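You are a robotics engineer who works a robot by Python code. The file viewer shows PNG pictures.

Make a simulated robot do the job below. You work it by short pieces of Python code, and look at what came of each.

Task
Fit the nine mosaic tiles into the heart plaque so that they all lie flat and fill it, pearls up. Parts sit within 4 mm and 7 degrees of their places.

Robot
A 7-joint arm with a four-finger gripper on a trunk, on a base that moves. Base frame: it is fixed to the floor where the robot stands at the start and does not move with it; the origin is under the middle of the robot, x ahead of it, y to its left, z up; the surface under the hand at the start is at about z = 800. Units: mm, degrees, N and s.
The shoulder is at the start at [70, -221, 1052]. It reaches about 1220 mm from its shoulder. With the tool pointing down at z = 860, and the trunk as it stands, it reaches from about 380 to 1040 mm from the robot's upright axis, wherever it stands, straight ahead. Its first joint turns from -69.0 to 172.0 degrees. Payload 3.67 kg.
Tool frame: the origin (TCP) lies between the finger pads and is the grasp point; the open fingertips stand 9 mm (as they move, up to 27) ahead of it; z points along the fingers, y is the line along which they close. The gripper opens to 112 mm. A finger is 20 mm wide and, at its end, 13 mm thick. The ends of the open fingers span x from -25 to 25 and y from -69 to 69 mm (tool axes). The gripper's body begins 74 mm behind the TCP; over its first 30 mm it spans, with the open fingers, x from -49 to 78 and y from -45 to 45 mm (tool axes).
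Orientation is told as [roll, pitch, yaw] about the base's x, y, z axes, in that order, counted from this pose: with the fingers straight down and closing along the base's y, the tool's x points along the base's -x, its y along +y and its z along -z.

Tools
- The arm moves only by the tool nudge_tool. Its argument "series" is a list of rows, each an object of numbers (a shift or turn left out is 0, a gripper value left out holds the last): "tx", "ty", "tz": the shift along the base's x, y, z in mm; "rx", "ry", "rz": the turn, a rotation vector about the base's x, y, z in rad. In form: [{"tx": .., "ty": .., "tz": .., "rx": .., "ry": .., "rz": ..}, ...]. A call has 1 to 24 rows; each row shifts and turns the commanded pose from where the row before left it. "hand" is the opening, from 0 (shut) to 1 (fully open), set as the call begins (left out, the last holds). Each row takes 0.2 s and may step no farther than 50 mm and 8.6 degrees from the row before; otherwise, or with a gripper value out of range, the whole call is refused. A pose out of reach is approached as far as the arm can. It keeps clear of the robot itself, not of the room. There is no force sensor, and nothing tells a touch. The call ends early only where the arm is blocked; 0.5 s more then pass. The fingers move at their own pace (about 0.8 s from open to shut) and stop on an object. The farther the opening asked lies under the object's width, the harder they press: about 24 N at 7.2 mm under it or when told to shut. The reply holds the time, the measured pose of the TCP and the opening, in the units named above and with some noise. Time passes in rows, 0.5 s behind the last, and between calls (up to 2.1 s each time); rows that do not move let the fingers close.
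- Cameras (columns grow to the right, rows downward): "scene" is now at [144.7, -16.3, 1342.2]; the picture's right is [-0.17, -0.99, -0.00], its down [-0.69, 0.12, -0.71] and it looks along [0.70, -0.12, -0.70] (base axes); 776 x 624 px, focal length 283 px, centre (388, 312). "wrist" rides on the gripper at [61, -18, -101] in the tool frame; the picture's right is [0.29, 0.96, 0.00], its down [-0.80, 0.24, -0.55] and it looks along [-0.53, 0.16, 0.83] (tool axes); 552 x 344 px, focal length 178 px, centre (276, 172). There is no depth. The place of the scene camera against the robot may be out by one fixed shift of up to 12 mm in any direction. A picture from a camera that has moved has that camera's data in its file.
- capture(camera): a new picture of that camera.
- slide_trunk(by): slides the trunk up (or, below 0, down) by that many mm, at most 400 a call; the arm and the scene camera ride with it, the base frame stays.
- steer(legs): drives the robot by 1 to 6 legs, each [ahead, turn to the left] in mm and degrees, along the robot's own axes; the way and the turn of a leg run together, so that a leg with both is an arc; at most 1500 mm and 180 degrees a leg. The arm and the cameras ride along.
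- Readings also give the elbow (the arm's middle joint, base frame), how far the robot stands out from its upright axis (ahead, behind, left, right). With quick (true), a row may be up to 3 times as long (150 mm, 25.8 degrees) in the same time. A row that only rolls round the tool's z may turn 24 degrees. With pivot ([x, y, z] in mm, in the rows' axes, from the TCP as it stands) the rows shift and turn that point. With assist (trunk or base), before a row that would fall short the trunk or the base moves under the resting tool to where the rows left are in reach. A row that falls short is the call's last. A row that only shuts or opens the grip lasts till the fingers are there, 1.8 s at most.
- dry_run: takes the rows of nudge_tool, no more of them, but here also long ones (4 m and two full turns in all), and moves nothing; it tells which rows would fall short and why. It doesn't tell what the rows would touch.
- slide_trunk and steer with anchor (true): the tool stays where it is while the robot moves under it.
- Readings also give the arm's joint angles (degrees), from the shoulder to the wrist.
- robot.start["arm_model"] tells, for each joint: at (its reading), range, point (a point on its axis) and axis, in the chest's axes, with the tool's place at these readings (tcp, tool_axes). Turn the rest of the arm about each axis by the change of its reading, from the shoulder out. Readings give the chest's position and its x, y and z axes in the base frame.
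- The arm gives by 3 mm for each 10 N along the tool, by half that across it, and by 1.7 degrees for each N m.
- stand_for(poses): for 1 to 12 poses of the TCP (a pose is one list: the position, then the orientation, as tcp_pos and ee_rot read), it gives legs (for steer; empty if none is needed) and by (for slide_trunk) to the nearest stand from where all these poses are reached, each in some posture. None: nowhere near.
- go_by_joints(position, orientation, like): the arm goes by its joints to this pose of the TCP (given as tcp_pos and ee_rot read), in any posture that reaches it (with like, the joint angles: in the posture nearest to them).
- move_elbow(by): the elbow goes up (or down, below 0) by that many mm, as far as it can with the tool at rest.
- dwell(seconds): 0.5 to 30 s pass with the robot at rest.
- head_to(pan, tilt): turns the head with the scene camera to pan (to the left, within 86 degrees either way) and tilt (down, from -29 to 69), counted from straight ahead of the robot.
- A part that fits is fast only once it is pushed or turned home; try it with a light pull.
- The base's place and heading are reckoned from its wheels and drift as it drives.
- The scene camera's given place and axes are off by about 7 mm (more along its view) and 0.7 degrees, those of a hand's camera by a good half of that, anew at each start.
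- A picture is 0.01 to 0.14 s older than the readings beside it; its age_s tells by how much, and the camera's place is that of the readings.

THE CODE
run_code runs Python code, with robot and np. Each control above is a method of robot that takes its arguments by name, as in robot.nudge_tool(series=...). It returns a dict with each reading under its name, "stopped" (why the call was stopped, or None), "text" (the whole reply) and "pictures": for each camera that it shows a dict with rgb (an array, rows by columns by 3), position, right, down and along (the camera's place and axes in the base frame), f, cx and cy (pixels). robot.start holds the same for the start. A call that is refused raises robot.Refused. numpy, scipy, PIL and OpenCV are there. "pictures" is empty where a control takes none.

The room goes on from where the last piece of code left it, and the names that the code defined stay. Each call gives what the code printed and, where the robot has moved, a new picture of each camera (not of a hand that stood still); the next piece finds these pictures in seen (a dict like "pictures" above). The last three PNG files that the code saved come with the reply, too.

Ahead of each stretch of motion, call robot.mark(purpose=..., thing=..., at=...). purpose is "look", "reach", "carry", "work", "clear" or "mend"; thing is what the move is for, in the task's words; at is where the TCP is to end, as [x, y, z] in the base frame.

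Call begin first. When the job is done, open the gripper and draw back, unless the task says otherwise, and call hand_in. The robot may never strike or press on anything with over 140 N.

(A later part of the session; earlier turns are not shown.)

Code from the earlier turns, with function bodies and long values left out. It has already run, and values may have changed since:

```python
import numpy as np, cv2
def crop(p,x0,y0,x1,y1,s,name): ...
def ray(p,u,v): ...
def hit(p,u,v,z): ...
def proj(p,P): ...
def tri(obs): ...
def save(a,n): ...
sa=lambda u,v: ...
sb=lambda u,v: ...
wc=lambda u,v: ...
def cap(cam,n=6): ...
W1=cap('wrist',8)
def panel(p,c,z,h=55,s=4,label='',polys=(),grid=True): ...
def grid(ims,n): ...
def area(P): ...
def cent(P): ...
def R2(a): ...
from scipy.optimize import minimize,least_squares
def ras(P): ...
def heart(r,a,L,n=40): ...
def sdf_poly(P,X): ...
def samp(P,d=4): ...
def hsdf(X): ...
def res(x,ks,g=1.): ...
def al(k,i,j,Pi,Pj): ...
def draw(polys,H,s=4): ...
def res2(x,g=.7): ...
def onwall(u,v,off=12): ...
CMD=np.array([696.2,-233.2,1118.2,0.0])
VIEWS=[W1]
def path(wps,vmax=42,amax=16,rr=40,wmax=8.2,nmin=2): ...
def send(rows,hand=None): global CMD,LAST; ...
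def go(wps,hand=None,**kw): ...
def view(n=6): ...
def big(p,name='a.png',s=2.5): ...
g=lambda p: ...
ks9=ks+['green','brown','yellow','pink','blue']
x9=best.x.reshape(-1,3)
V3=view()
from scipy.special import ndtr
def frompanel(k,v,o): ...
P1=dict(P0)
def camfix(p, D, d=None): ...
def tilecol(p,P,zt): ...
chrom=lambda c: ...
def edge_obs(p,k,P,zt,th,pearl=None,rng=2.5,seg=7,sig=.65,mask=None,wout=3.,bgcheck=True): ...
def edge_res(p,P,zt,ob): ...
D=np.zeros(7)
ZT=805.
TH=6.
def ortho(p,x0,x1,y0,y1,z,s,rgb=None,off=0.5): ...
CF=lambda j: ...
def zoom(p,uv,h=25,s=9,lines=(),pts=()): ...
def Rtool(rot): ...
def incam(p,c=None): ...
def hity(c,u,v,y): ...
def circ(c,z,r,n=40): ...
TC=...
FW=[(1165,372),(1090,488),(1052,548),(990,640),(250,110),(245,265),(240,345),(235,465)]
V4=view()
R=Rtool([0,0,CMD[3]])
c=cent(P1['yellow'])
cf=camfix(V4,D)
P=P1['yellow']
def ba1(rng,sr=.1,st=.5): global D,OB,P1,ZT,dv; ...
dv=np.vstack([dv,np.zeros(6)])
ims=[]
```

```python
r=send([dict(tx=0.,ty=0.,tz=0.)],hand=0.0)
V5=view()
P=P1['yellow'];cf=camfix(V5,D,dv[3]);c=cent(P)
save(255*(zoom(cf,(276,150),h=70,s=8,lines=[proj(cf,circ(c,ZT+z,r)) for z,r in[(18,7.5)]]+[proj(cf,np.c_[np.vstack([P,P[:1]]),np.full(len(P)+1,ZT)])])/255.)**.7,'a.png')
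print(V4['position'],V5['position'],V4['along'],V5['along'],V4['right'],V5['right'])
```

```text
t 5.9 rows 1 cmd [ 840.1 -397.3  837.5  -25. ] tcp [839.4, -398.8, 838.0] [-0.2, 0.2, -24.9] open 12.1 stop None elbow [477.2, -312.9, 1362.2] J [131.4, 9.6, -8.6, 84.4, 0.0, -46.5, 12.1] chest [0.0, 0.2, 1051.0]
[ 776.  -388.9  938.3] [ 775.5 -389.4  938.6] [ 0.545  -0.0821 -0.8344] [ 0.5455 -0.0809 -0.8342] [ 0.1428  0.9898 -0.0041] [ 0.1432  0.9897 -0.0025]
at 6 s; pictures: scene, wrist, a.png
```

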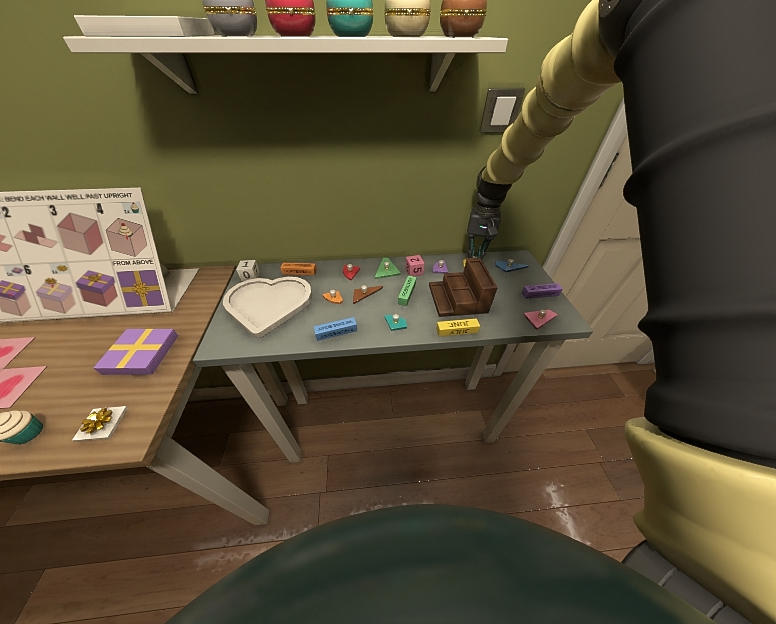

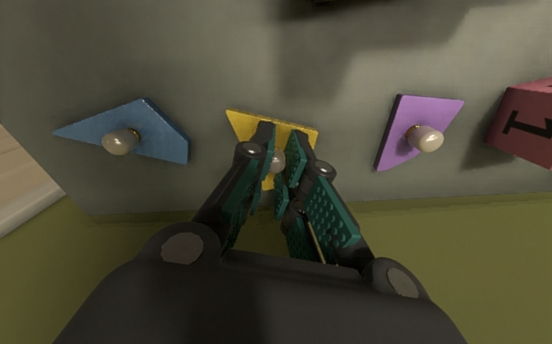

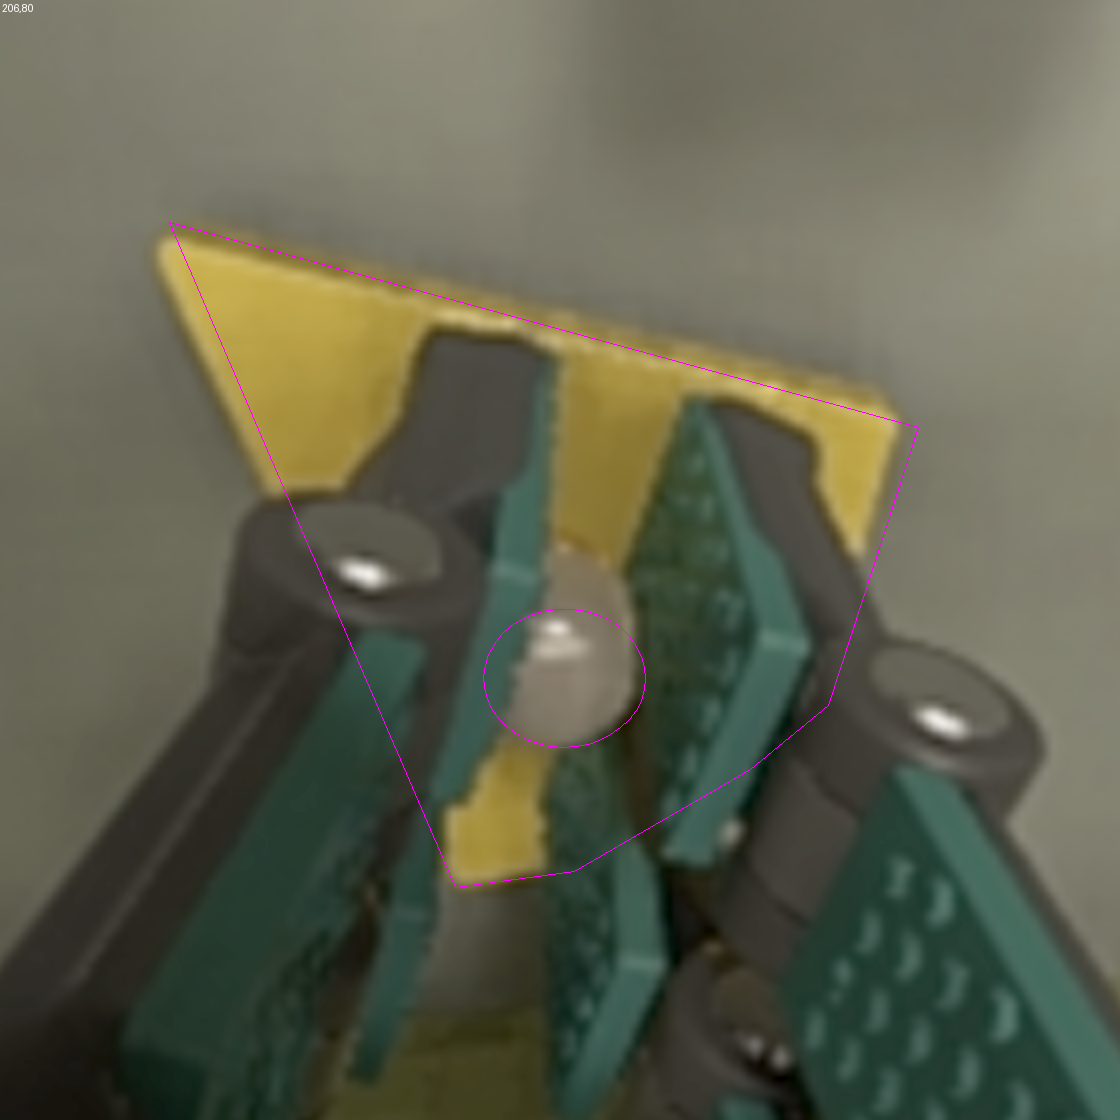

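```python
for k,P in P1.items():
    e=np.roll(P,-1,0)-P;L=np.linalg.norm(e,axis=1);an=np.degrees(np.arctan2(e[:,1],e[:,0]));print(k,'len',np.round(L,1),'int.angle at start',np.round(180-(an-np.roll(an,1))%360,1))
L1={k:P-cent(P) for k,P in P1.items()}
pose={k:np.array(p) for k,p in zip(ks9,x9)}
place=lambda k,p,L=None:(L or L1)[k]@R2(p[2]).T+p[:2]
for k in ks9: print(k,np.round(place(k,pose[k])).tolist())
```

```text
red len [26.1 26.   4.1 62.8 54.  27.2] int.angle at start [157.3 151.3 156.3  92.6  81.6  80.9]
green len [ 82.2  86.8  17.5 107.2] int.angle at start [ 61.9  78.8 133.8  85.6]
orange len [24.  24.8 10.5 41.2 46.8 18.6] int.angle at start [159.1 155.2 117.6 119.6  96.7  71.8]
brown len [119.8  94.3  56.9] int.angle at start [ 50.4  27.7 101.9]
teal len [39.7 22.6 27.3 20.7 13.5 50.7] int.angle at start [  98.6  101.7  125.1  144.6 -174.1   64.1]
purple len [24.5 23.3 23.7 46.5 63.7  9. ] int.angle at start [159.5 154.1 160.3  85.   83.5  77.6]
blue len [ 40.4  87.5 104.5  22.1] int.angle at start [128.7 107.8  33.   90.5]
pink len [86.3 23.7 72.1 55.5] int.angle at start [ 72.1  81.6 122.4  83.8]
yellow len [24.5 11.5 32.2 71.9 79.5 14.3] int.angle at start [152.9 169.4 146.7  95.9  58.2  96.8]
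teal [[14.0, 39.0], [22.0, 0.0], [45.0, 1.0], [60.0, 23.0], [60.0, 44.0], [61.0, 57.0]]
red [[46.0, 83.0], [25.0, 99.0], [-1.0, 102.0], [-5.0, 101.0], [9.0, 40.0], [60.0, 60.0]]
orange [[62.0, -47.0], [59.0, -24.0], [45.0, -3.0], [35.0, -4.0], [18.0, -42.0], [58.0, -66.0]]
purple [[-1.0, -103.0], [24.0, -99.0], [43.0, -86.0], [57.0, -67.0], [17.0, -43.0], [-10.0, -101.0]]
green [[32.0, -7.0], [-50.0, -13.0], [-27.0, -97.0], [-11.0, -105.0]]
brown [[-107.0, -17.0], [-25.0, -103.0], [-50.0, -13.0]]
yellow [[-26.0, 97.0], [-45.0, 82.0], [-53.0, 74.0], [-58.0, 42.0], [12.0, 24.0], [-11.0, 100.0]]
pink [[-68.0, -15.0], [18.0, -2.0], [11.0, 21.0], [-59.0, 40.0]]
blue [[-107.0, -17.0], [-67.0, -12.0], [-51.0, 74.0], [-123.0, -2.0]]
at 6 s; pictures: none, as the robot has not moved
```

```python
def heartpts(r,a,L,t1=None):
    t0=np.arctan2(-a,np.sqrt(r*r-a*a));Dd=np.hypot(L,a)
    if t1 is None:t1=np.arctan2(-a,-L)%(2*np.pi)-np.arccos(r/Dd)
    t=np.linspace(t0,t1,9);A=np.stack([r*np.cos(t),a+r*np.sin(t)],1)
    return np.vstack([A,[[-L,0]],(A*[1,-1])[::-1][:-1]])   # 18 points ccw from the notch
def line2(a,b):
    e=np.subtract(b,a,dtype=float);n=np.array([e[1],-e[0]])/np.linalg.norm(e);return [np.degrees(np.arctan2(n[1],n[0])),n@a]
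cuts0=np.array([line2((-107,-17),(48,0)),line2((20,0),(-8,101)),line2((61,58),(11,39)),line2((-10,-103),(34,-5)),line2((17,-43),(58,-66)),line2((-26,-100),(-50,-13)),line2((-67,-13),(-52,74)),line2((11,22),(-58,41))])
# +1: the tile lies on the left of the directed cut
SIDES=dict(teal={0:1,1:-1,2:1},red={1:-1,2:-1},yellow={1:1,6:-1,7:-1},pink={0:1,1:1,6:-1,7:1},blue={0:1,6:1},orange={0:-1,3:-1,4:1},purple={3:-1,4:-1},green={0:-1,3:1,5:-1},brown={0:-1,5:1})
OUT=dict(teal=range(0,5),red=range(1,8),yellow=range(4,9),pink=[],blue=range(6,10),orange=range(13,18),purple=range(10,17),green=range(9,14),brown=range(9,13))
M=np.r_[63.5,40.7,123.,3.,cuts0.ravel()]
def lines(M,k):
    Hp=heartpts(*M[:3]);g=M[3]/2;cs=M[4:].reshape(-1,2);out={}
    for i,sg in SIDES[k].items():
        n=np.array([np.cos(np.radians(cs[i,0])),np.sin(np.radians(cs[i,0]))]);out[100+i]=(sg*n,sg*cs[i,1]-g)
    for i in OUT[k]:
        a,b=Hp[i],Hp[(i+1)%18];e=b-a;n=np.array([e[1],-e[0]])/np.linalg.norm(e);out[i]=(n,n@a-g)
    return out
def tilepoly(M,k):
    P=[(np.array(q,float),-1) for q in[(-300,-300),(300,-300),(300,300),(-300,300)]]
    for id,(n,c) in lines(M,k).items():
        Q=[]
        for (a,ia),(b,ib) in zip(P,P[1:]+P[:1]):
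            da,db=n@a-c,n@b-c
            if da<=0:
                Q.append((a,ia))
                if db>0:Q.append((a+(b-a)*da/(da-db),id))
            elif db<=0:Q.append((a+(b-a)*da/(da-db),ia))
        P=Q
    return np.array([q for q,_ in P]),[i for _,i in P]
for k in ks9:
    if np.linalg.norm(cent(tilepoly(M,k)[0])-pose[k][:2])>6 if len(tilepoly(M,k)[0]) else True: print('bad',k)
# TP[k]: pose of the heart frame as carried by tile k lying on the table
TP={}
for k in ks9:
    a=-pose[k][2];TP[k]=np.r_[cent(P1[k])-R2(a)@pose[k][:2],a]
w2h=lambda X,T:(X-T[:2])@R2(T[2]); h2w=lambda X,T:X@R2(T[2]).T+T[:2]
def f(x):
    M=x[:20];r=[]
    for k,T in zip(ks9,x[20:].reshape(-1,3)):
        X=w2h(samp(P1[k],5),T);r.append(np.max([X@n-c for n,c in lines(M,k).values()],0))
    return np.concatenate(r+[(M[:3]-[63.5,40.7,123])*.3,[(M[3]-3)*.5]])
r=least_squares(f,np.r_[M,np.ravel([TP[k] for k in ks9])],loss='soft_l1',f_scale=.3);M=r.x[:20];TP=dict(zip(ks9,r.x[20:].reshape(-1,3)));print(np.round(M,2),np.std(r.fun))
def hits(p,uv,z):
    d=p['along']+np.outer((uv[:,0]-p['cx'])/p['f'],p['right'])+np.outer((uv[:,1]-p['cy'])/p['f'],p['down'])
    return (p['position']+d*((z-p['position'][2])/d[:,2])[:,None])[:,:2]
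def lres(p,T,z,ln,ob):
    # ob rows: line id,u,v ; residual in px
    X=w2h(hits(p,ob[:,1:3],z),T);N=np.array([ln[int(i)][0] for i in ob[:,0]]);C=np.array([ln[int(i)][1] for i in ob[:,0]])
    gu=((w2h(hits(p,ob[:,1:3]+[.1,0],z),T)-X)*N).sum(1);gv=((w2h(hits(p,ob[:,1:3]+[0,.1],z),T)-X)*N).sum(1)
    return ((X*N).sum(1)-C)/(np.hypot(gu,gv)*10)
def tobs(p,k,T,z,rng,**kw):
    P,ids=tilepoly(M,k);W=h2w(P,T);o=np.array(edge_obs(p,k,W,z,TH,cent(W),rng,**kw)).reshape(-1,4)
    if len(o):o[:,0]=np.array(ids)[o[:,0].astype(int)]
    return o
dv=np.vstack([dv,dv[3]])
ONT={j:[k for k in ks9 if not(j==4 and k=='yellow')] for j in range(5)}
def ba2(rng,sr=.08,st=.5):
    global D,dv,ZT,M,TP,OB
    OB={(j,k):tobs(CF(j),k,TP[k],ZT,rng) for j in ONT for k in ONT[j]};OB={a:b for a,b in OB.items() if len(b)>=3};nv=len(dv);M0=M.copy()
    un=lambda x:(x[:7],x[7],x[8:28],dict(zip(ks9,x[28:55].reshape(-1,3))),x[55:].reshape(-1,6))
    def f(x):
        D,z,M,TP,dv=un(x);cs=[camfix(VIEWS[j],D,dv[j]) for j in range(nv)];ln={k:lines(M,k) for k in ks9}
        return np.concatenate([lres(cs[j],TP[k],z,ln[k],ob)/.12 for (j,k),ob in OB.items()]+[D/[.4,.4,.4,3,3,3,.003],(dv/[sr,sr,sr,st,st,st]).ravel(),(M-M0)/5,(camfix(TC,D)['position']-[64.5,-18.8,-99.6])/.7])
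    r=least_squares(f,np.r_[D,ZT,M,np.ravel([TP[k] for k in ks9]),dv.ravel()],loss='soft_l1',x_scale='jac',max_nfev=25);D,ZT,M,TP,dv=un(r.x)
    n=sum(map(len,OB.values()));sd=np.sqrt(np.diag(np.linalg.inv(r.jac.T@r.jac)))
    print(n,'rms px',np.std(r.fun[:n])*.12,'med',np.median(abs(r.fun[:n]))*.12,'D',np.round(D,3),'ZT',ZT,'\nM',np.round(M,2),'\nsd',np.round(sd[8:28],2));print(np.round(dv,2))
    o=0
    for a,b in OB.items():print(a,len(b),round(np.std(r.fun[o:o+len(b)])*.12,2),end='; ');o+=len(b)
ba2(2);ba2(1.2)
save(draw({k:tilepoly(M,k)[0] for k in ks9},heartpts(*M[:3])),'a.png')
ims=[]
for (j,k) in [(0,'teal'),(0,'orange'),(1,'pink'),(1,'red'),(1,'green'),(1,'brown'),(2,'yellow'),(3,'blue'),(3,'purple')]:
    W=h2w(tilepoly(M,k)[0],TP[k]);ims.append(panel(CF(j),(W.min(0)+W.max(0))/2,ZT,label=f'{j}{k}',polys=[(W,(255,255,255))]))
save(grid(ims,3),'b.png')
```

```text
code21:3: RuntimeWarning: invalid value encountered in sqrt
  t0=np.arctan2(-a,np.sqrt(r*r-a*a));Dd=np.hypot(L,a)
[  58.89   42.66  125.41    0.63  -83.84    4.01   13.97   16.85  111.58
   32.49  -21.74   27.81 -118.88   28.21   17.59  -53.34  -11.79  -64.93
   72.14   24.02] 0.4441244905281033
299 rms px 0.07836848070564033 med 0.03995079548742316 D [-0.056  0.165  0.139  1.253 -2.071 -0.227  0.   ] ZT 806.5514852846508 
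M [  58.14   41.49  122.8     0.    -83.83    4.07   14.23   17.46  111.8
   31.51  -21.86   27.96 -118.17   27.73   17.27  -51.99  -11.78  -63.43
   72.36   23.84] 
sd [0.4  0.27 0.87 0.26 0.09 0.18 0.34 0.32 0.96 0.87 0.26 0.28 0.28 0.24
 0.35 0.4  0.19 0.44 0.36 0.22]
[[-0.03 -0.05 -0.13  0.14 -0.75  0.09]
 [ 0.07  0.   -0.03  0.13  0.33  0.45]
 [-0.04 -0.04 -0.01  0.36  0.09  0.19]
 [ 0.06  0.01  0.06 -0.79 -0.05 -0.67]
 [-0.01  0.05  0.08 -0.14  0.1  -0.22]]
(0, 'teal') 7 0.09; (0, 'red') 4 0.09; (0, 'orange') 3 0.01; (0, 'purple') 3 0.08; (0, 'green') 8 0.08; (0, 'brown') 7 0.05; (0, 'yellow') 3 0.09; (0, 'blue') 7 0.05; (1, 'teal') 5 0.08; (1, 'red') 9 0.08; (1, 'orange') 6 0.06; (1, 'green') 11 0.04; (1, 'brown') 17 0.04; (1, 'yellow') 6 0.03; (1, 'pink') 16 0.06; (2, 'purple') 17 0.06; (2, 'green') 12 0.02; (2, 'yellow') 22 0.08; (2, 'blue') 17 0.08; (3, 'purple') 28 0.06; (3, 'yellow') 14 0.1; (3, 'blue') 25 0.1; (4, 'purple') 27 0.04; (4, 'blue') 25 0.1; 302 rms px 0.08128682990557053 med 0.03922800834425283 D [-0.094  0.173  0.144  1.26  -2.087 -0.237 -0.   ] ZT 806.7612813152343 
M [  58.4    41.61  123.23    0.21  -83.78    4.06   14.2    17.45  111.46
   31.96  -21.9    28.09 -118.21   27.82   17.17  -52.13  -11.76  -63.65
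   72.36   23.96] 
sd [0.42 0.3  0.92 0.29 0.1  0.2  0.35 0.32 1.02 0.89 0.26 0.29 0.28 0.27
 0.35 0.41 0.19 0.47 0.36 0.23]
[[-0.04 -0.03 -0.12  0.13 -0.88  0.06]
 [ 0.06  0.01 -0.02  0.1   0.38  0.5 ]
 [-0.03 -0.06 -0.01  0.33  0.04  0.14]
 [ 0.07  0.01  0.05 -0.76 -0.08 -0.63]
 [-0.02  0.05  0.07 -0.09  0.18 -0.16]]
(0, 'teal') 6 0.09; (0, 'red') 6 0.1; (0, 'orange') 3 0.03; (0, 'purple') 3 0.09; (0, 'green') 9 0.09; (0, 'brown') 7 0.05; (0, 'yellow') 3 0.13; (0, 'blue') 8 0.05; (1, 'teal') 4 0.1; (1, 'red') 9 0.08; (1, 'orange') 5 0.01; (1, 'green') 13 0.1; (1, 'brown') 16 0.04; (1, 'yellow') 6 0.03; (1, 'pink') 16 0.06; (2, 'purple') 17 0.05; (2, 'green') 13 0.04; (2, 'yellow') 22 0.08; (2, 'blue') 17 0.09; (3, 'purple') 27 0.05; (3, 'yellow') 14 0.08; (3, 'blue') 25 0.09; (4, 'purple') 27 0.05; (4, 'blue') 26 0.11;
at 6 s; pictures: a.png, b.png
```

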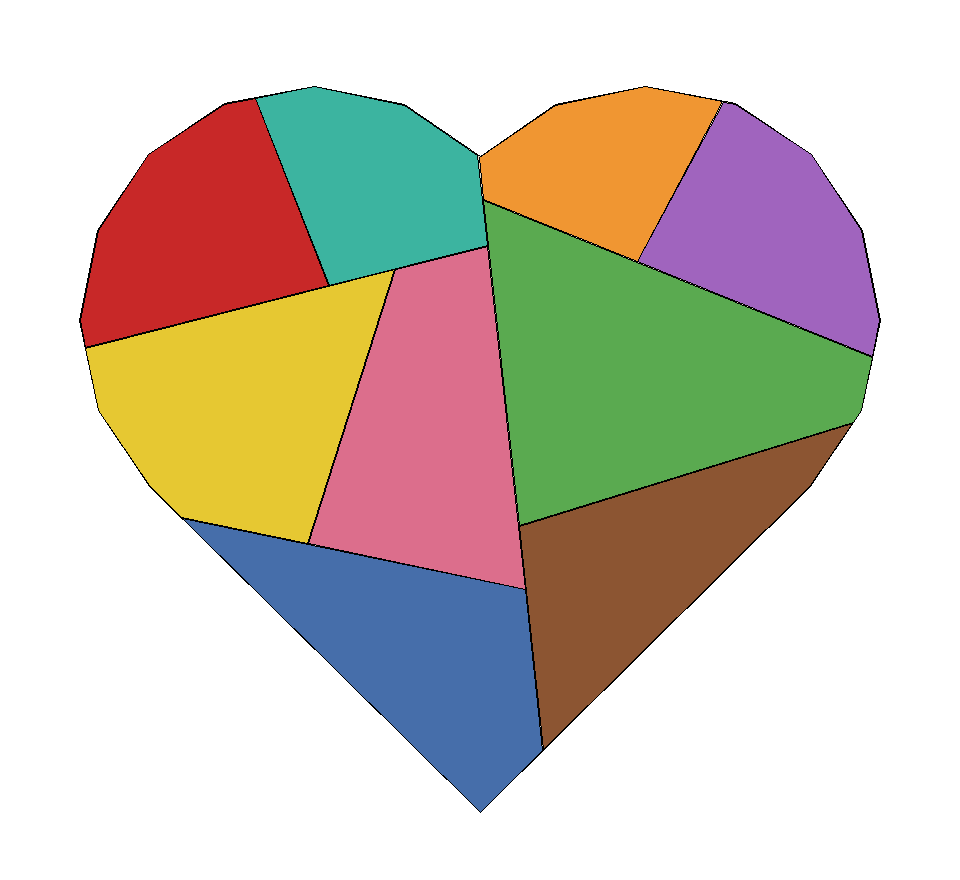

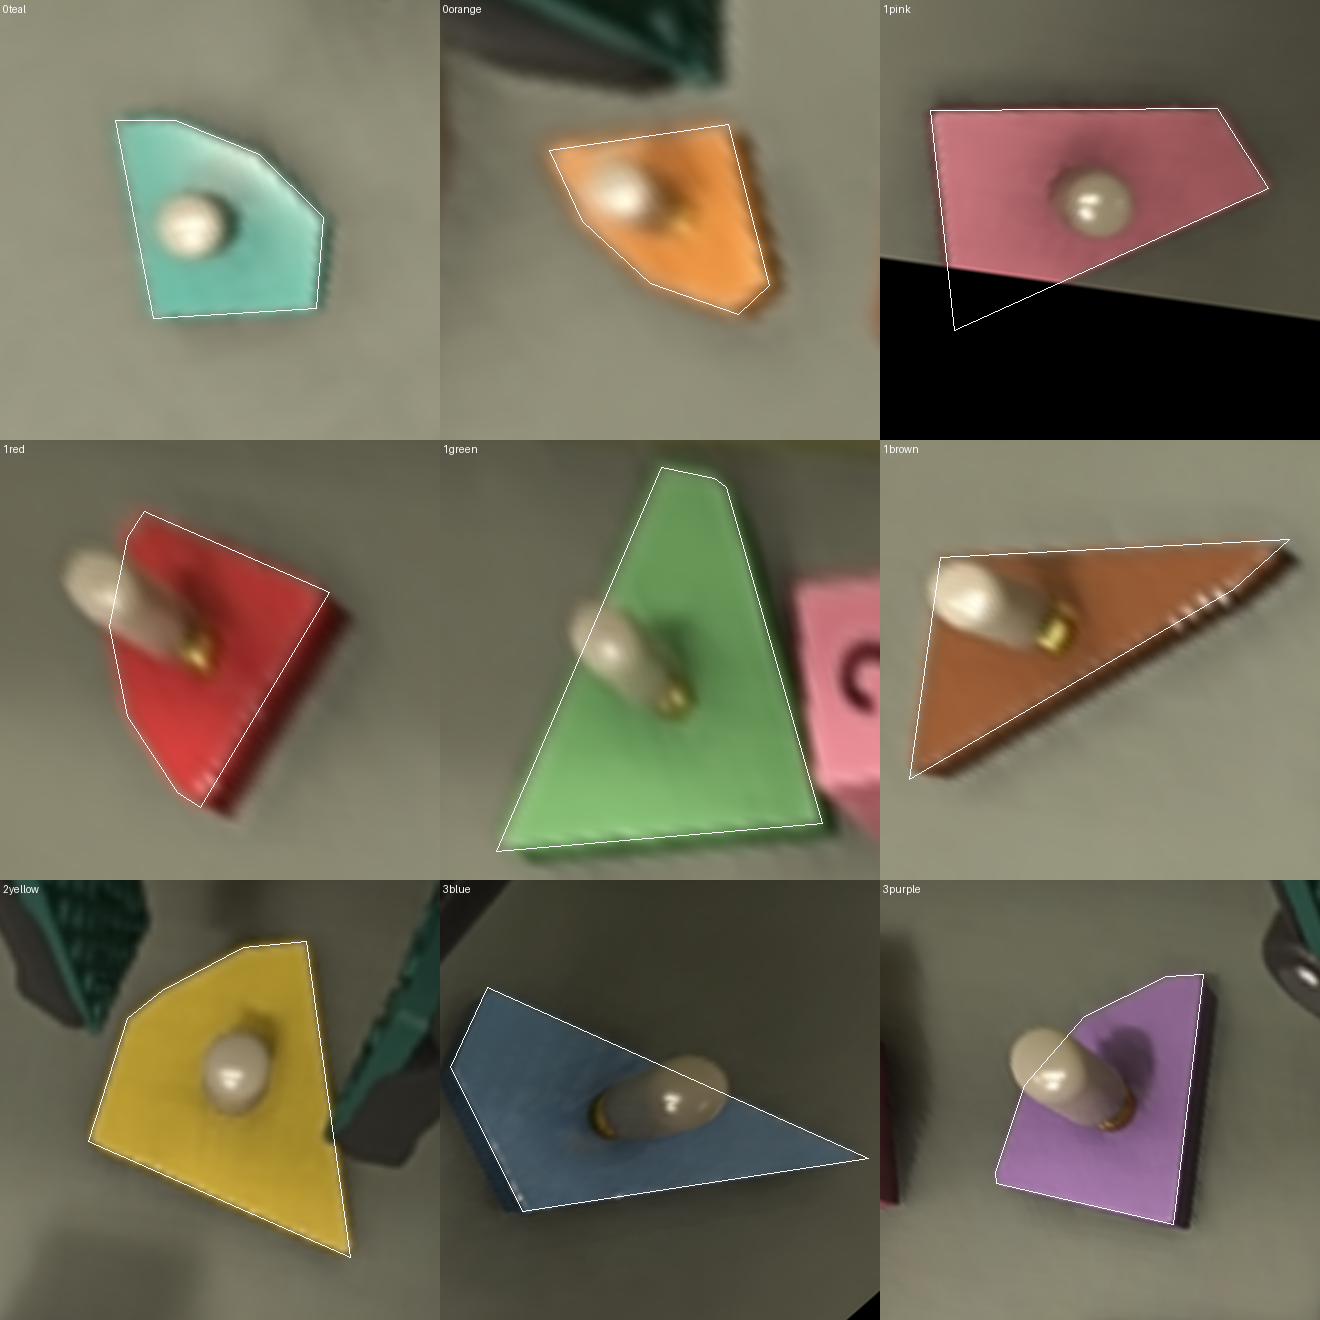

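```python
robot.mark(purpose='carry',thing='yellow mosaic tile',at=[756,272,852])
r=go([(838,-397,935,-25),(812,115,950,12)],rr=60)
V6=view();big(V6)
save(ortho(camfix(V6,D),630,900,70,360,820,4),'b.png')
```

```text
t 9.8 rows 17 cmd [812. 115. 950.  12.] tcp [811.3, 113.7, 949.8] [-0.1, 0.1, 12.1] open 11.7 stop None elbow [433.1, -84.7, 1397.4] J [137.2, -13.8, 21.8, 78.1, -6.1, -57.9, 16.4] chest [0.0, 0.6, 1051.1]
at 10 s; pictures: scene, wrist, a.png, b.png
```

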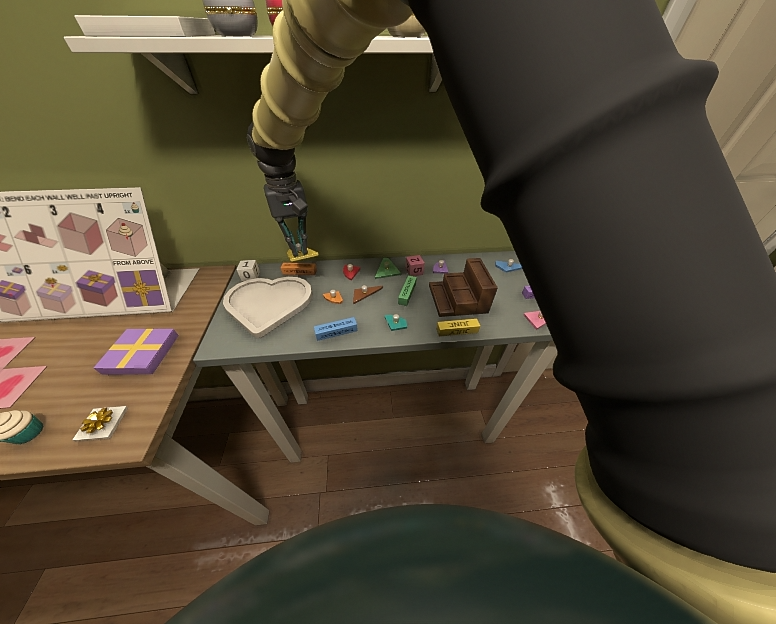

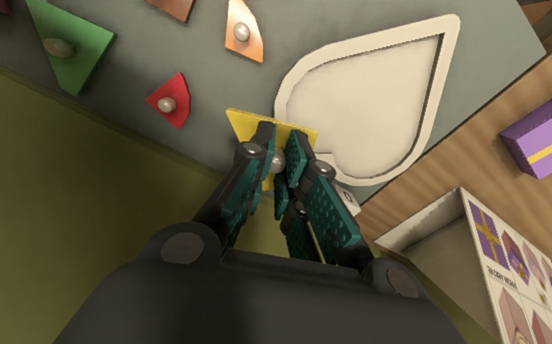

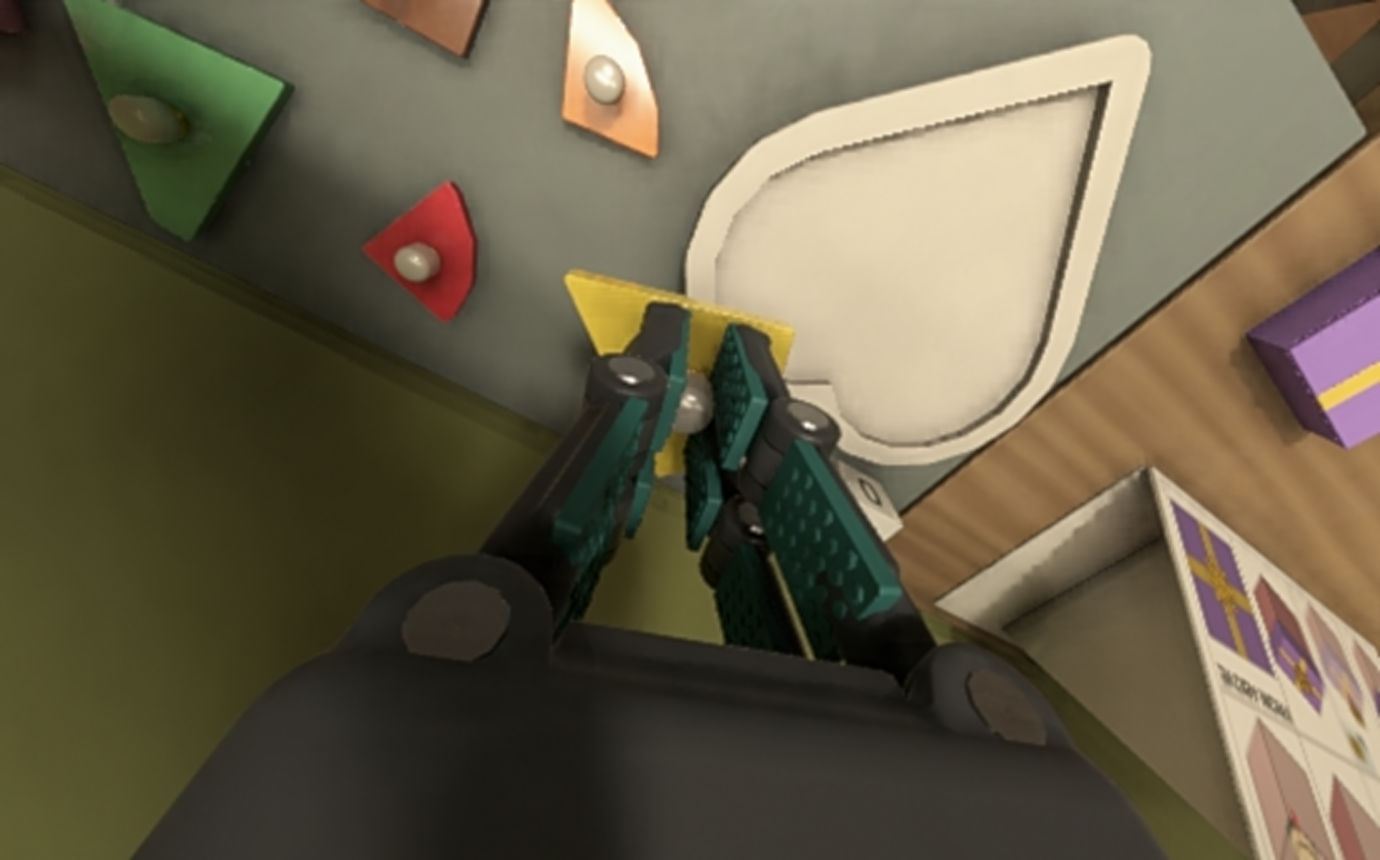

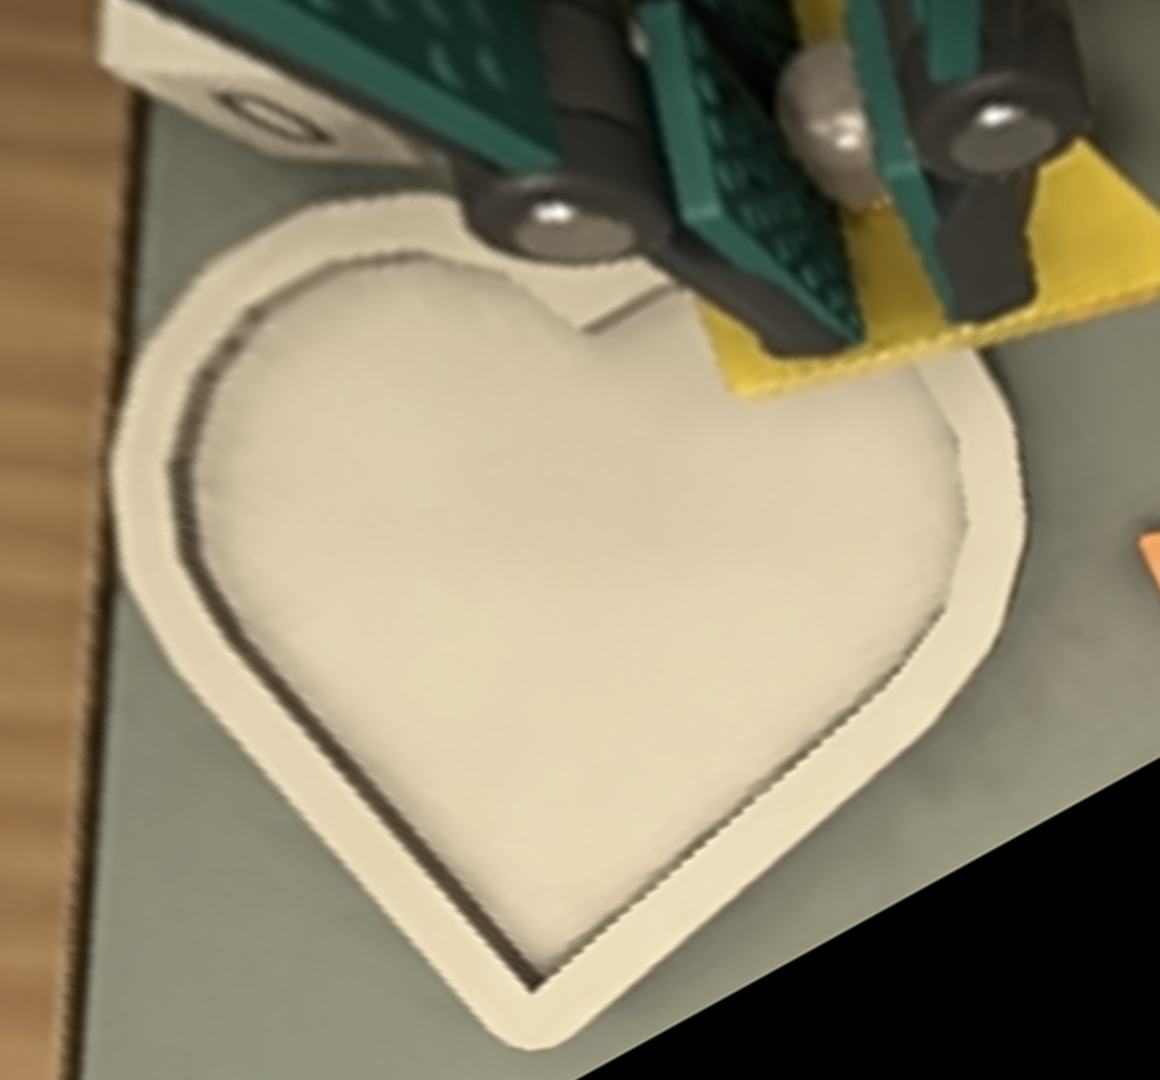

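```python
def mkmask(polys,dil=2):
    m=np.zeros((344,552),np.uint8)
    for P in polys:cv2.fillPoly(m,[np.round((np.array(P)/2.5-.5)*16).astype(np.int32)],1,shift=4)
    return cv2.dilate(m,np.ones((2*dil+1,2*dil+1),np.uint8)) if dil else m
BODY=[(130,860),(250,700),(335,650),(380,585),(440,555),(500,555),(550,590),(555,625),(900,670),(935,640),(1000,650),(1070,745),(1170,860)]
GC=[BODY,[(645,302),(690,308),(690,372),(672,430),(658,480),(640,540),(600,590),(585,625),(470,560),(480,545),(585,405),(583,365),(600,352),(628,350),(638,335)],[(725,322),(755,326),(773,338),(775,365),(790,398),(822,400),(842,425),(835,455),(900,560),(935,640),(720,645),(712,590),(700,570),(688,545),(686,450),(712,385)]]
GO=[BODY,[(600,287),(648,293),(640,340),(600,500),(560,560),(545,590),(445,560),(518,395),(518,345),(545,335),(572,335),(595,310)],[(770,333),(808,343),(835,410),(885,420),(895,455),(930,580),(950,645),(860,670),(755,655),(745,570),(730,555),(718,455),(735,415),(752,415),(747,380)]]
MC,MO=mkmask(GC,1),mkmask(GO,1)
M112=mkmask([BODY,[(195,320),(330,310),(430,260),(495,270),(490,440),(445,520),(500,600),(300,690),(250,560)],[(825,490),(865,420),(900,390),(950,400),(1110,530),(1090,600),(1050,720),(880,680)]],2)
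def plines(r,off):
    Hp=heartpts(r,r/2**.5,3*r/2**.5);out={}
    for i in range(18):
        a,b=Hp[i],Hp[(i+1)%18];e=b-a;n=np.array([e[1],-e[0]])/np.linalg.norm(e);out[i]=(n,n@a+off)
    return out
def lpoly(ln):
    n=len(ln);return np.array([np.linalg.solve([ln[(i-1)%n][0],ln[i][0]],[ln[(i-1)%n][1],ln[i][1]]) for i in range(n)])
def segs(p,a,b,z,dz,sgn,seg,end=2):
    # image segments along a top edge; n points away from the solid
    e=b-a;n3=sgn*np.array([e[1],-e[0],0])/np.linalg.norm(e)
    if min((np.r_[a,z]-p['position'])@p['along'],(np.r_[b,z]-p['position'])@p['along'])<25:return
    A,B=proj(p,[[*a,z],[*b,z]]);L=np.linalg.norm(B-A)
    if L<2*end+2:return
    t=(B-A)/L;n=np.array([t[1],-t[0]])
    if n@(proj(p,np.r_[a,z]+n3)-A)<0:n=-n
    A2,B2=proj(p,[[*a,z-dz],[*b,z-dz]]);wa,wb=(A2-A)@n,(B2-B)@n
    ns=max(1,int(round((L-2*end)/seg)));bs=np.linspace(end,L-end,ns+1)
    for s0,s1 in zip(bs[:-1],bs[1:]):
        sm=(s0+s1)/2;Mi=A+t*sm
        if not(4<Mi[0]<548 and 4<Mi[1]<340):continue
        w=wa+(wb-wa)*sm/L;R=int(seg+9+min(max(w,0),12))
        U,Vv=np.meshgrid(np.arange(max(0,int(Mi[0])-R),min(552,int(Mi[0])+R+1)),np.arange(max(0,int(Mi[1])-R),min(344,int(Mi[1])+R+1)))
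        q=np.stack([U+.5,Vv+.5],-1)-A;ss=q@t;sel=(ss>=s0)&(ss<=s1)
        yield Mi,n,w,U[sel],Vv[sel],(q@n)[sel]
def scan(d,I,rng,model):
    best=None
    for d0 in np.arange(-rng,rng+.01,.05):
        for G,tag in model(d-d0):
            c=np.linalg.solve(G.T@G+1e-6*np.eye(G.shape[1]),G.T@I);er=np.mean((G@c-I)**2)
            if best is None or er<best[0]:best=(er,d0,c,tag)
    return best
cream=lambda c:np.linalg.norm(chrom(c)-[.372,.342,.286])<.035 and c.mean()>110
def pobs(p,PL,rng,mask,sig=.65,wscan=False):
    T,zr,dep,r,oi,oo=PL[:3],PL[3],PL[4],PL[5],PL[6],PL[7];res=[];ws=[]
    for off,sgn,dz in((oi,-1,dep),(oo,1,18)):
        W=h2w(lpoly(plines(r,off)),T);o=[]
        for i in range(18):
            a,b=W[i],W[(i+1)%18];e=(b-a)/np.linalg.norm(b-a)
            if sgn>0 and i==8:b=b-e*15
            if sgn>0 and i==9:a=a+e*15
            for Mi,n,w,U,Vv,d in segs(p,a,b,zr,dz,sgn,9,end=3):
                if sgn>0:
                    if .0<w<4:continue
                    hi=3;mod=lambda x:[(np.stack([1-ndtr(x/sig),ndtr(x/sig)],1),0)]
                elif w>4.5 and not wscan:
                    hi=2.5;mod=lambda x:[(np.stack([1-ndtr(x/sig),ndtr(x/sig)],1),0)]
                elif w>.8:
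                    hi=w+2;mod=lambda x:[(np.stack([1-ndtr(x/sig)+kk*(ndtr(x/sig)-ndtr((x-w*m)/sig)),ndtr((x-w*m)/sig)],1),m) for kk in(.25,.35,.45,.55) for m in(np.arange(.6,1.45,.05) if wscan and w>2.2 else [1])]
                else:continue
                sel=(d>-3-rng*.5)&(d<hi+rng*.5)
                if sel.sum()<14 or mask[Vv[sel],U[sel]].mean()>.02:continue
                er,d0,c,tag=scan(d[sel],p['rgb'][Vv[sel],U[sel]].astype(float),rng,mod);con=np.linalg.norm(c[0]-c[1]) if(sgn>0 or hi==2.5) else np.linalg.norm(c[0])*.4
                if abs(d0)>rng-.06 or con<35 or np.sqrt(er)>.08*con+1 or not cream(c[0]):continue
                if sgn<0 and np.linalg.norm(chrom(c[1])-[.38,.34,.28])>.06:continue
                o.append((i,*(Mi+n*d0),w))
                if wscan and sgn<0 and w>2.2:ws.append((w,tag*dep))
        res.append(np.array(o).reshape(-1,4))
    return res+[ws] if wscan else res
dv=np.vstack([dv,np.zeros(6)]);ONT[5]=['red','green','orange','brown']
MHy=cv2.dilate(((chrom(V6['rgb'])[...,2]<.17)&(V6['rgb'].mean(-1)>80)).astype(np.uint8),np.ones((5,5),np.uint8))
MASK={0:M112,1:MO,2:MO,3:MO,4:MC,5:MC|MHy}
c=CF(5)
obs=lambda u,v:proj(camfix(V6,D),[900-v/4,360-u/4,820])
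print(tri([(c,*obs(534,992)),(CF(0),*proj(W1,[930-686/2.5,360-302/2.5,805]))]),tri([(c,*obs(585,330)),(CF(0),*proj(W1,[930-262/2.5,360-337/2.5,805]))]))
```

```text
(array([653.47621515, 224.91560024, 820.43366008]), [array([-2. ,  0.6]), array([ 0.9, -0.1])]) (array([820.08805048, 216.87042147, 814.08803667]), [array([-0.5,  0.4]), array([ 0.3, -0.2])])
at 10 s; pictures: none, as the robot has not moved
```

```python
def Mof(m): return np.r_[m[0],m[0]/2**.5,3*m[0]/2**.5,m[1:]]
m=np.r_[58.4,M[3:]]
def lresw(p,T,z,ln,ob): return lres(p,T,z,ln,ob)
PL=np.array([777.,214.,-4.,817.,6.,58.4,1.2,15.])
# rough start from picked corners
ci=[(534,992),(585,330),(168,470),(175,548),(968,520),(958,438),(945,607),(420,250)];idx=[9,0,6,7,12,13,11,2]
X=np.array([hit(CF(5),*obs(*q),817)[:2] for q in ci])
r=least_squares(lambda x:(h2w(lpoly(plines(58.4,x[3]))[idx],x[:3])-X).ravel(),[777,214,-4,1.]);print(r.x,np.round(r.fun,1));PL[:3]=r.x[:3];PL[6]=r.x[3];PL[7]=PL[6]+14
PV=[0,5]
def ba3(rng,sr=.07,st=.5,verbose=True):
    global D,dv,ZT,M,m,TP,OB,PL,PO
    M=Mof(m)
    OB={(j,k):tobs(CF(j),k,TP[k],ZT,rng,mask=MASK[j]) for j in ONT for k in ONT[j]};OB={a:b for a,b in OB.items() if len(b)>=3};nv=len(dv);m0=m.copy();PL0=PL.copy()
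    PO={j:pobs(CF(j),PL,rng,MASK[j]) for j in PV}
    un=lambda x:(x[:7],x[7],x[8:26],dict(zip(ks9,x[26:53].reshape(-1,3))),x[53:61],x[61:].reshape(-1,6))
    def f(x):
        D,z,m,TP,PL,dv=un(x);M=Mof(m);cs=[camfix(VIEWS[j],D,dv[j]) for j in range(nv)];ln={k:lines(M,k) for k in ks9};li,lo=plines(PL[5],PL[6]),plines(PL[5],PL[7])
        return np.concatenate([lres(cs[j],TP[k],z,ln[k],ob)/.12 for (j,k),ob in OB.items()]+[lres(cs[j],PL[:3],PL[3],l,o)/.15 for j in PO for l,o in zip((li,lo),PO[j]) if len(o)]+[D/[.4,.4,.4,3,3,3,.003],(dv/[sr,sr,sr,st,st,st]).ravel(),(m-m0)/5,(PL-PL0)/10,(camfix(TC,D)['position']-[64.5,-18.8,-99.6])/.7])
    r=least_squares(f,np.r_[D,ZT,m,np.ravel([TP[k] for k in ks9]),PL,dv.ravel()],loss='soft_l1',x_scale='jac',max_nfev=20);D,ZT,m,TP,PL,dv=un(r.x);M=Mof(m)
    if not verbose:return
    n=sum(map(len,OB.values()));sd=np.sqrt(np.diag(np.linalg.inv(r.jac.T@r.jac)))
    print(n,'rms px',np.std(r.fun[:n])*.12,'D',np.round(D,3),'ZT',ZT,'\nm',np.round(m,2),'\nsd',np.round(sd[8:26],2),'\nPL',np.round(PL,2),np.round(sd[53:61],2));print(np.round(dv,2))
    o=0
    for a,b in OB.items():print(a,len(b),round(np.std(r.fun[o:o+len(b)])*.12,2),end='; ');o+=len(b)
    for j in PO:
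        for b in PO[j]:
            if len(b):print('P',j,len(b),round(np.mean(r.fun[o:o+len(b)])*.15,2),round(np.std(r.fun[o:o+len(b)])*.15,2),end='; ');o+=len(b)
ba3(3,verbose=False);ba3(1.5)
print(np.round(pobs(CF(5),PL,1.5,MASK[5],wscan=True)[2],1).tolist())
def pview(c,polys=(),s=4.5,z=None):
    z=PL[3] if z is None else z
    return panel(c,h2w(np.array([-32.,0]),PL[:3]),z,h=125,s=s,polys=[(h2w(lpoly(plines(PL[5],PL[6])),PL[:3]),(255,0,255)),(h2w(lpoly(plines(PL[5],PL[7])),PL[:3]),(255,0,255))]+list(polys))
save(pview(CF(5)),'a.png');save(pview(CF(0)),'b.png')
```

```text
[776.62106945 219.61280854  -4.13514741   1.43337202] [ 0.3  0.3  1.2  1.1  1.  -0.5 -2.4 -1.7 -0.9  0.3  1.5  0.6 -1.4  0.6
  0.7 -0.7]
331 rms px 0.09073475994161148 D [ 0.008  0.158  0.084  1.379 -2.073 -0.227 -0.003] ZT 805.7143182350687 
m [  58.93    0.44  -83.87    4.27   13.66   17.35  112.15   31.28  -21.73
   28.17 -117.99   27.85   17.63  -52.95  -12.17  -64.44   71.88   23.99] 
sd [0.31 0.24 0.09 0.16 0.33 0.24 0.73 0.7  0.19 0.2  0.24 0.22 0.26 0.29
 0.08 0.33 0.35 0.18] 
PL [ 7.7566e+02  2.1941e+02 -4.0600e+00  8.1765e+02  6.0000e+00  5.9730e+01
 -1.3000e-01  1.4370e+01] [ 1.16  1.34  0.14  1.08 10.    0.45  0.49  0.48]
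[[-0.02 -0.02 -0.11  0.15  0.01  0.27]
 [ 0.06  0.    0.02  0.    0.17  0.57]
 [-0.06 -0.03  0.01  0.67  0.04 -0.05]
 [ 0.03  0.02  0.06 -0.72 -0.04 -1.14]
 [-0.05  0.06  0.08 -0.06  0.15 -0.68]
 [ 0.09 -0.   -0.13 -0.07 -0.39  0.38]]
(0, 'teal') 6 0.07; (0, 'red') 4 0.03; (0, 'orange') 3 0.06; (0, 'purple') 3 0.1; (0, 'green') 9 0.12; (0, 'brown') 7 0.04; (0, 'blue') 8 0.06; (1, 'teal') 4 0.11; (1, 'red') 9 0.12; (1, 'orange') 5 0.09; (1, 'green') 13 0.09; (1, 'brown') 16 0.05; (1, 'yellow') 6 0.02; (1, 'pink') 16 0.06; (2, 'purple') 17 0.05; (2, 'green') 12 0.02; (2, 'yellow') 20 0.08; (2, 'blue') 17 0.08; (3, 'purple') 27 0.05; (3, 'yellow') 12 0.09; (3, 'blue') 23 0.1; (4, 'purple') 27 0.05; (4, 'blue') 26 0.12; (5, 'red') 13 0.08; (5, 'green') 13 0.06; (5, 'orange') 8 0.14; (5, 'brown') 7 0.12; P 0 6 -0.0 0.05; P 0 14 0.02 0.06; P 5 17 -0.0 0.04; P 5 19 -0.0 0.05; [[2.5, 6.3], [2.8, 6.0], [3.1, 6.0], [3.2, 5.4], [3.2, 6.3], [3.3, 6.3], [3.4, 5.7], [3.5, 6.3], [3.6, 6.3], [3.7, 6.3], [3.8, 6.6], [3.9, 6.6], [4.0, 6.6], [4.1, 6.0]]
at 10 s; pictures: a.png, b.png
```

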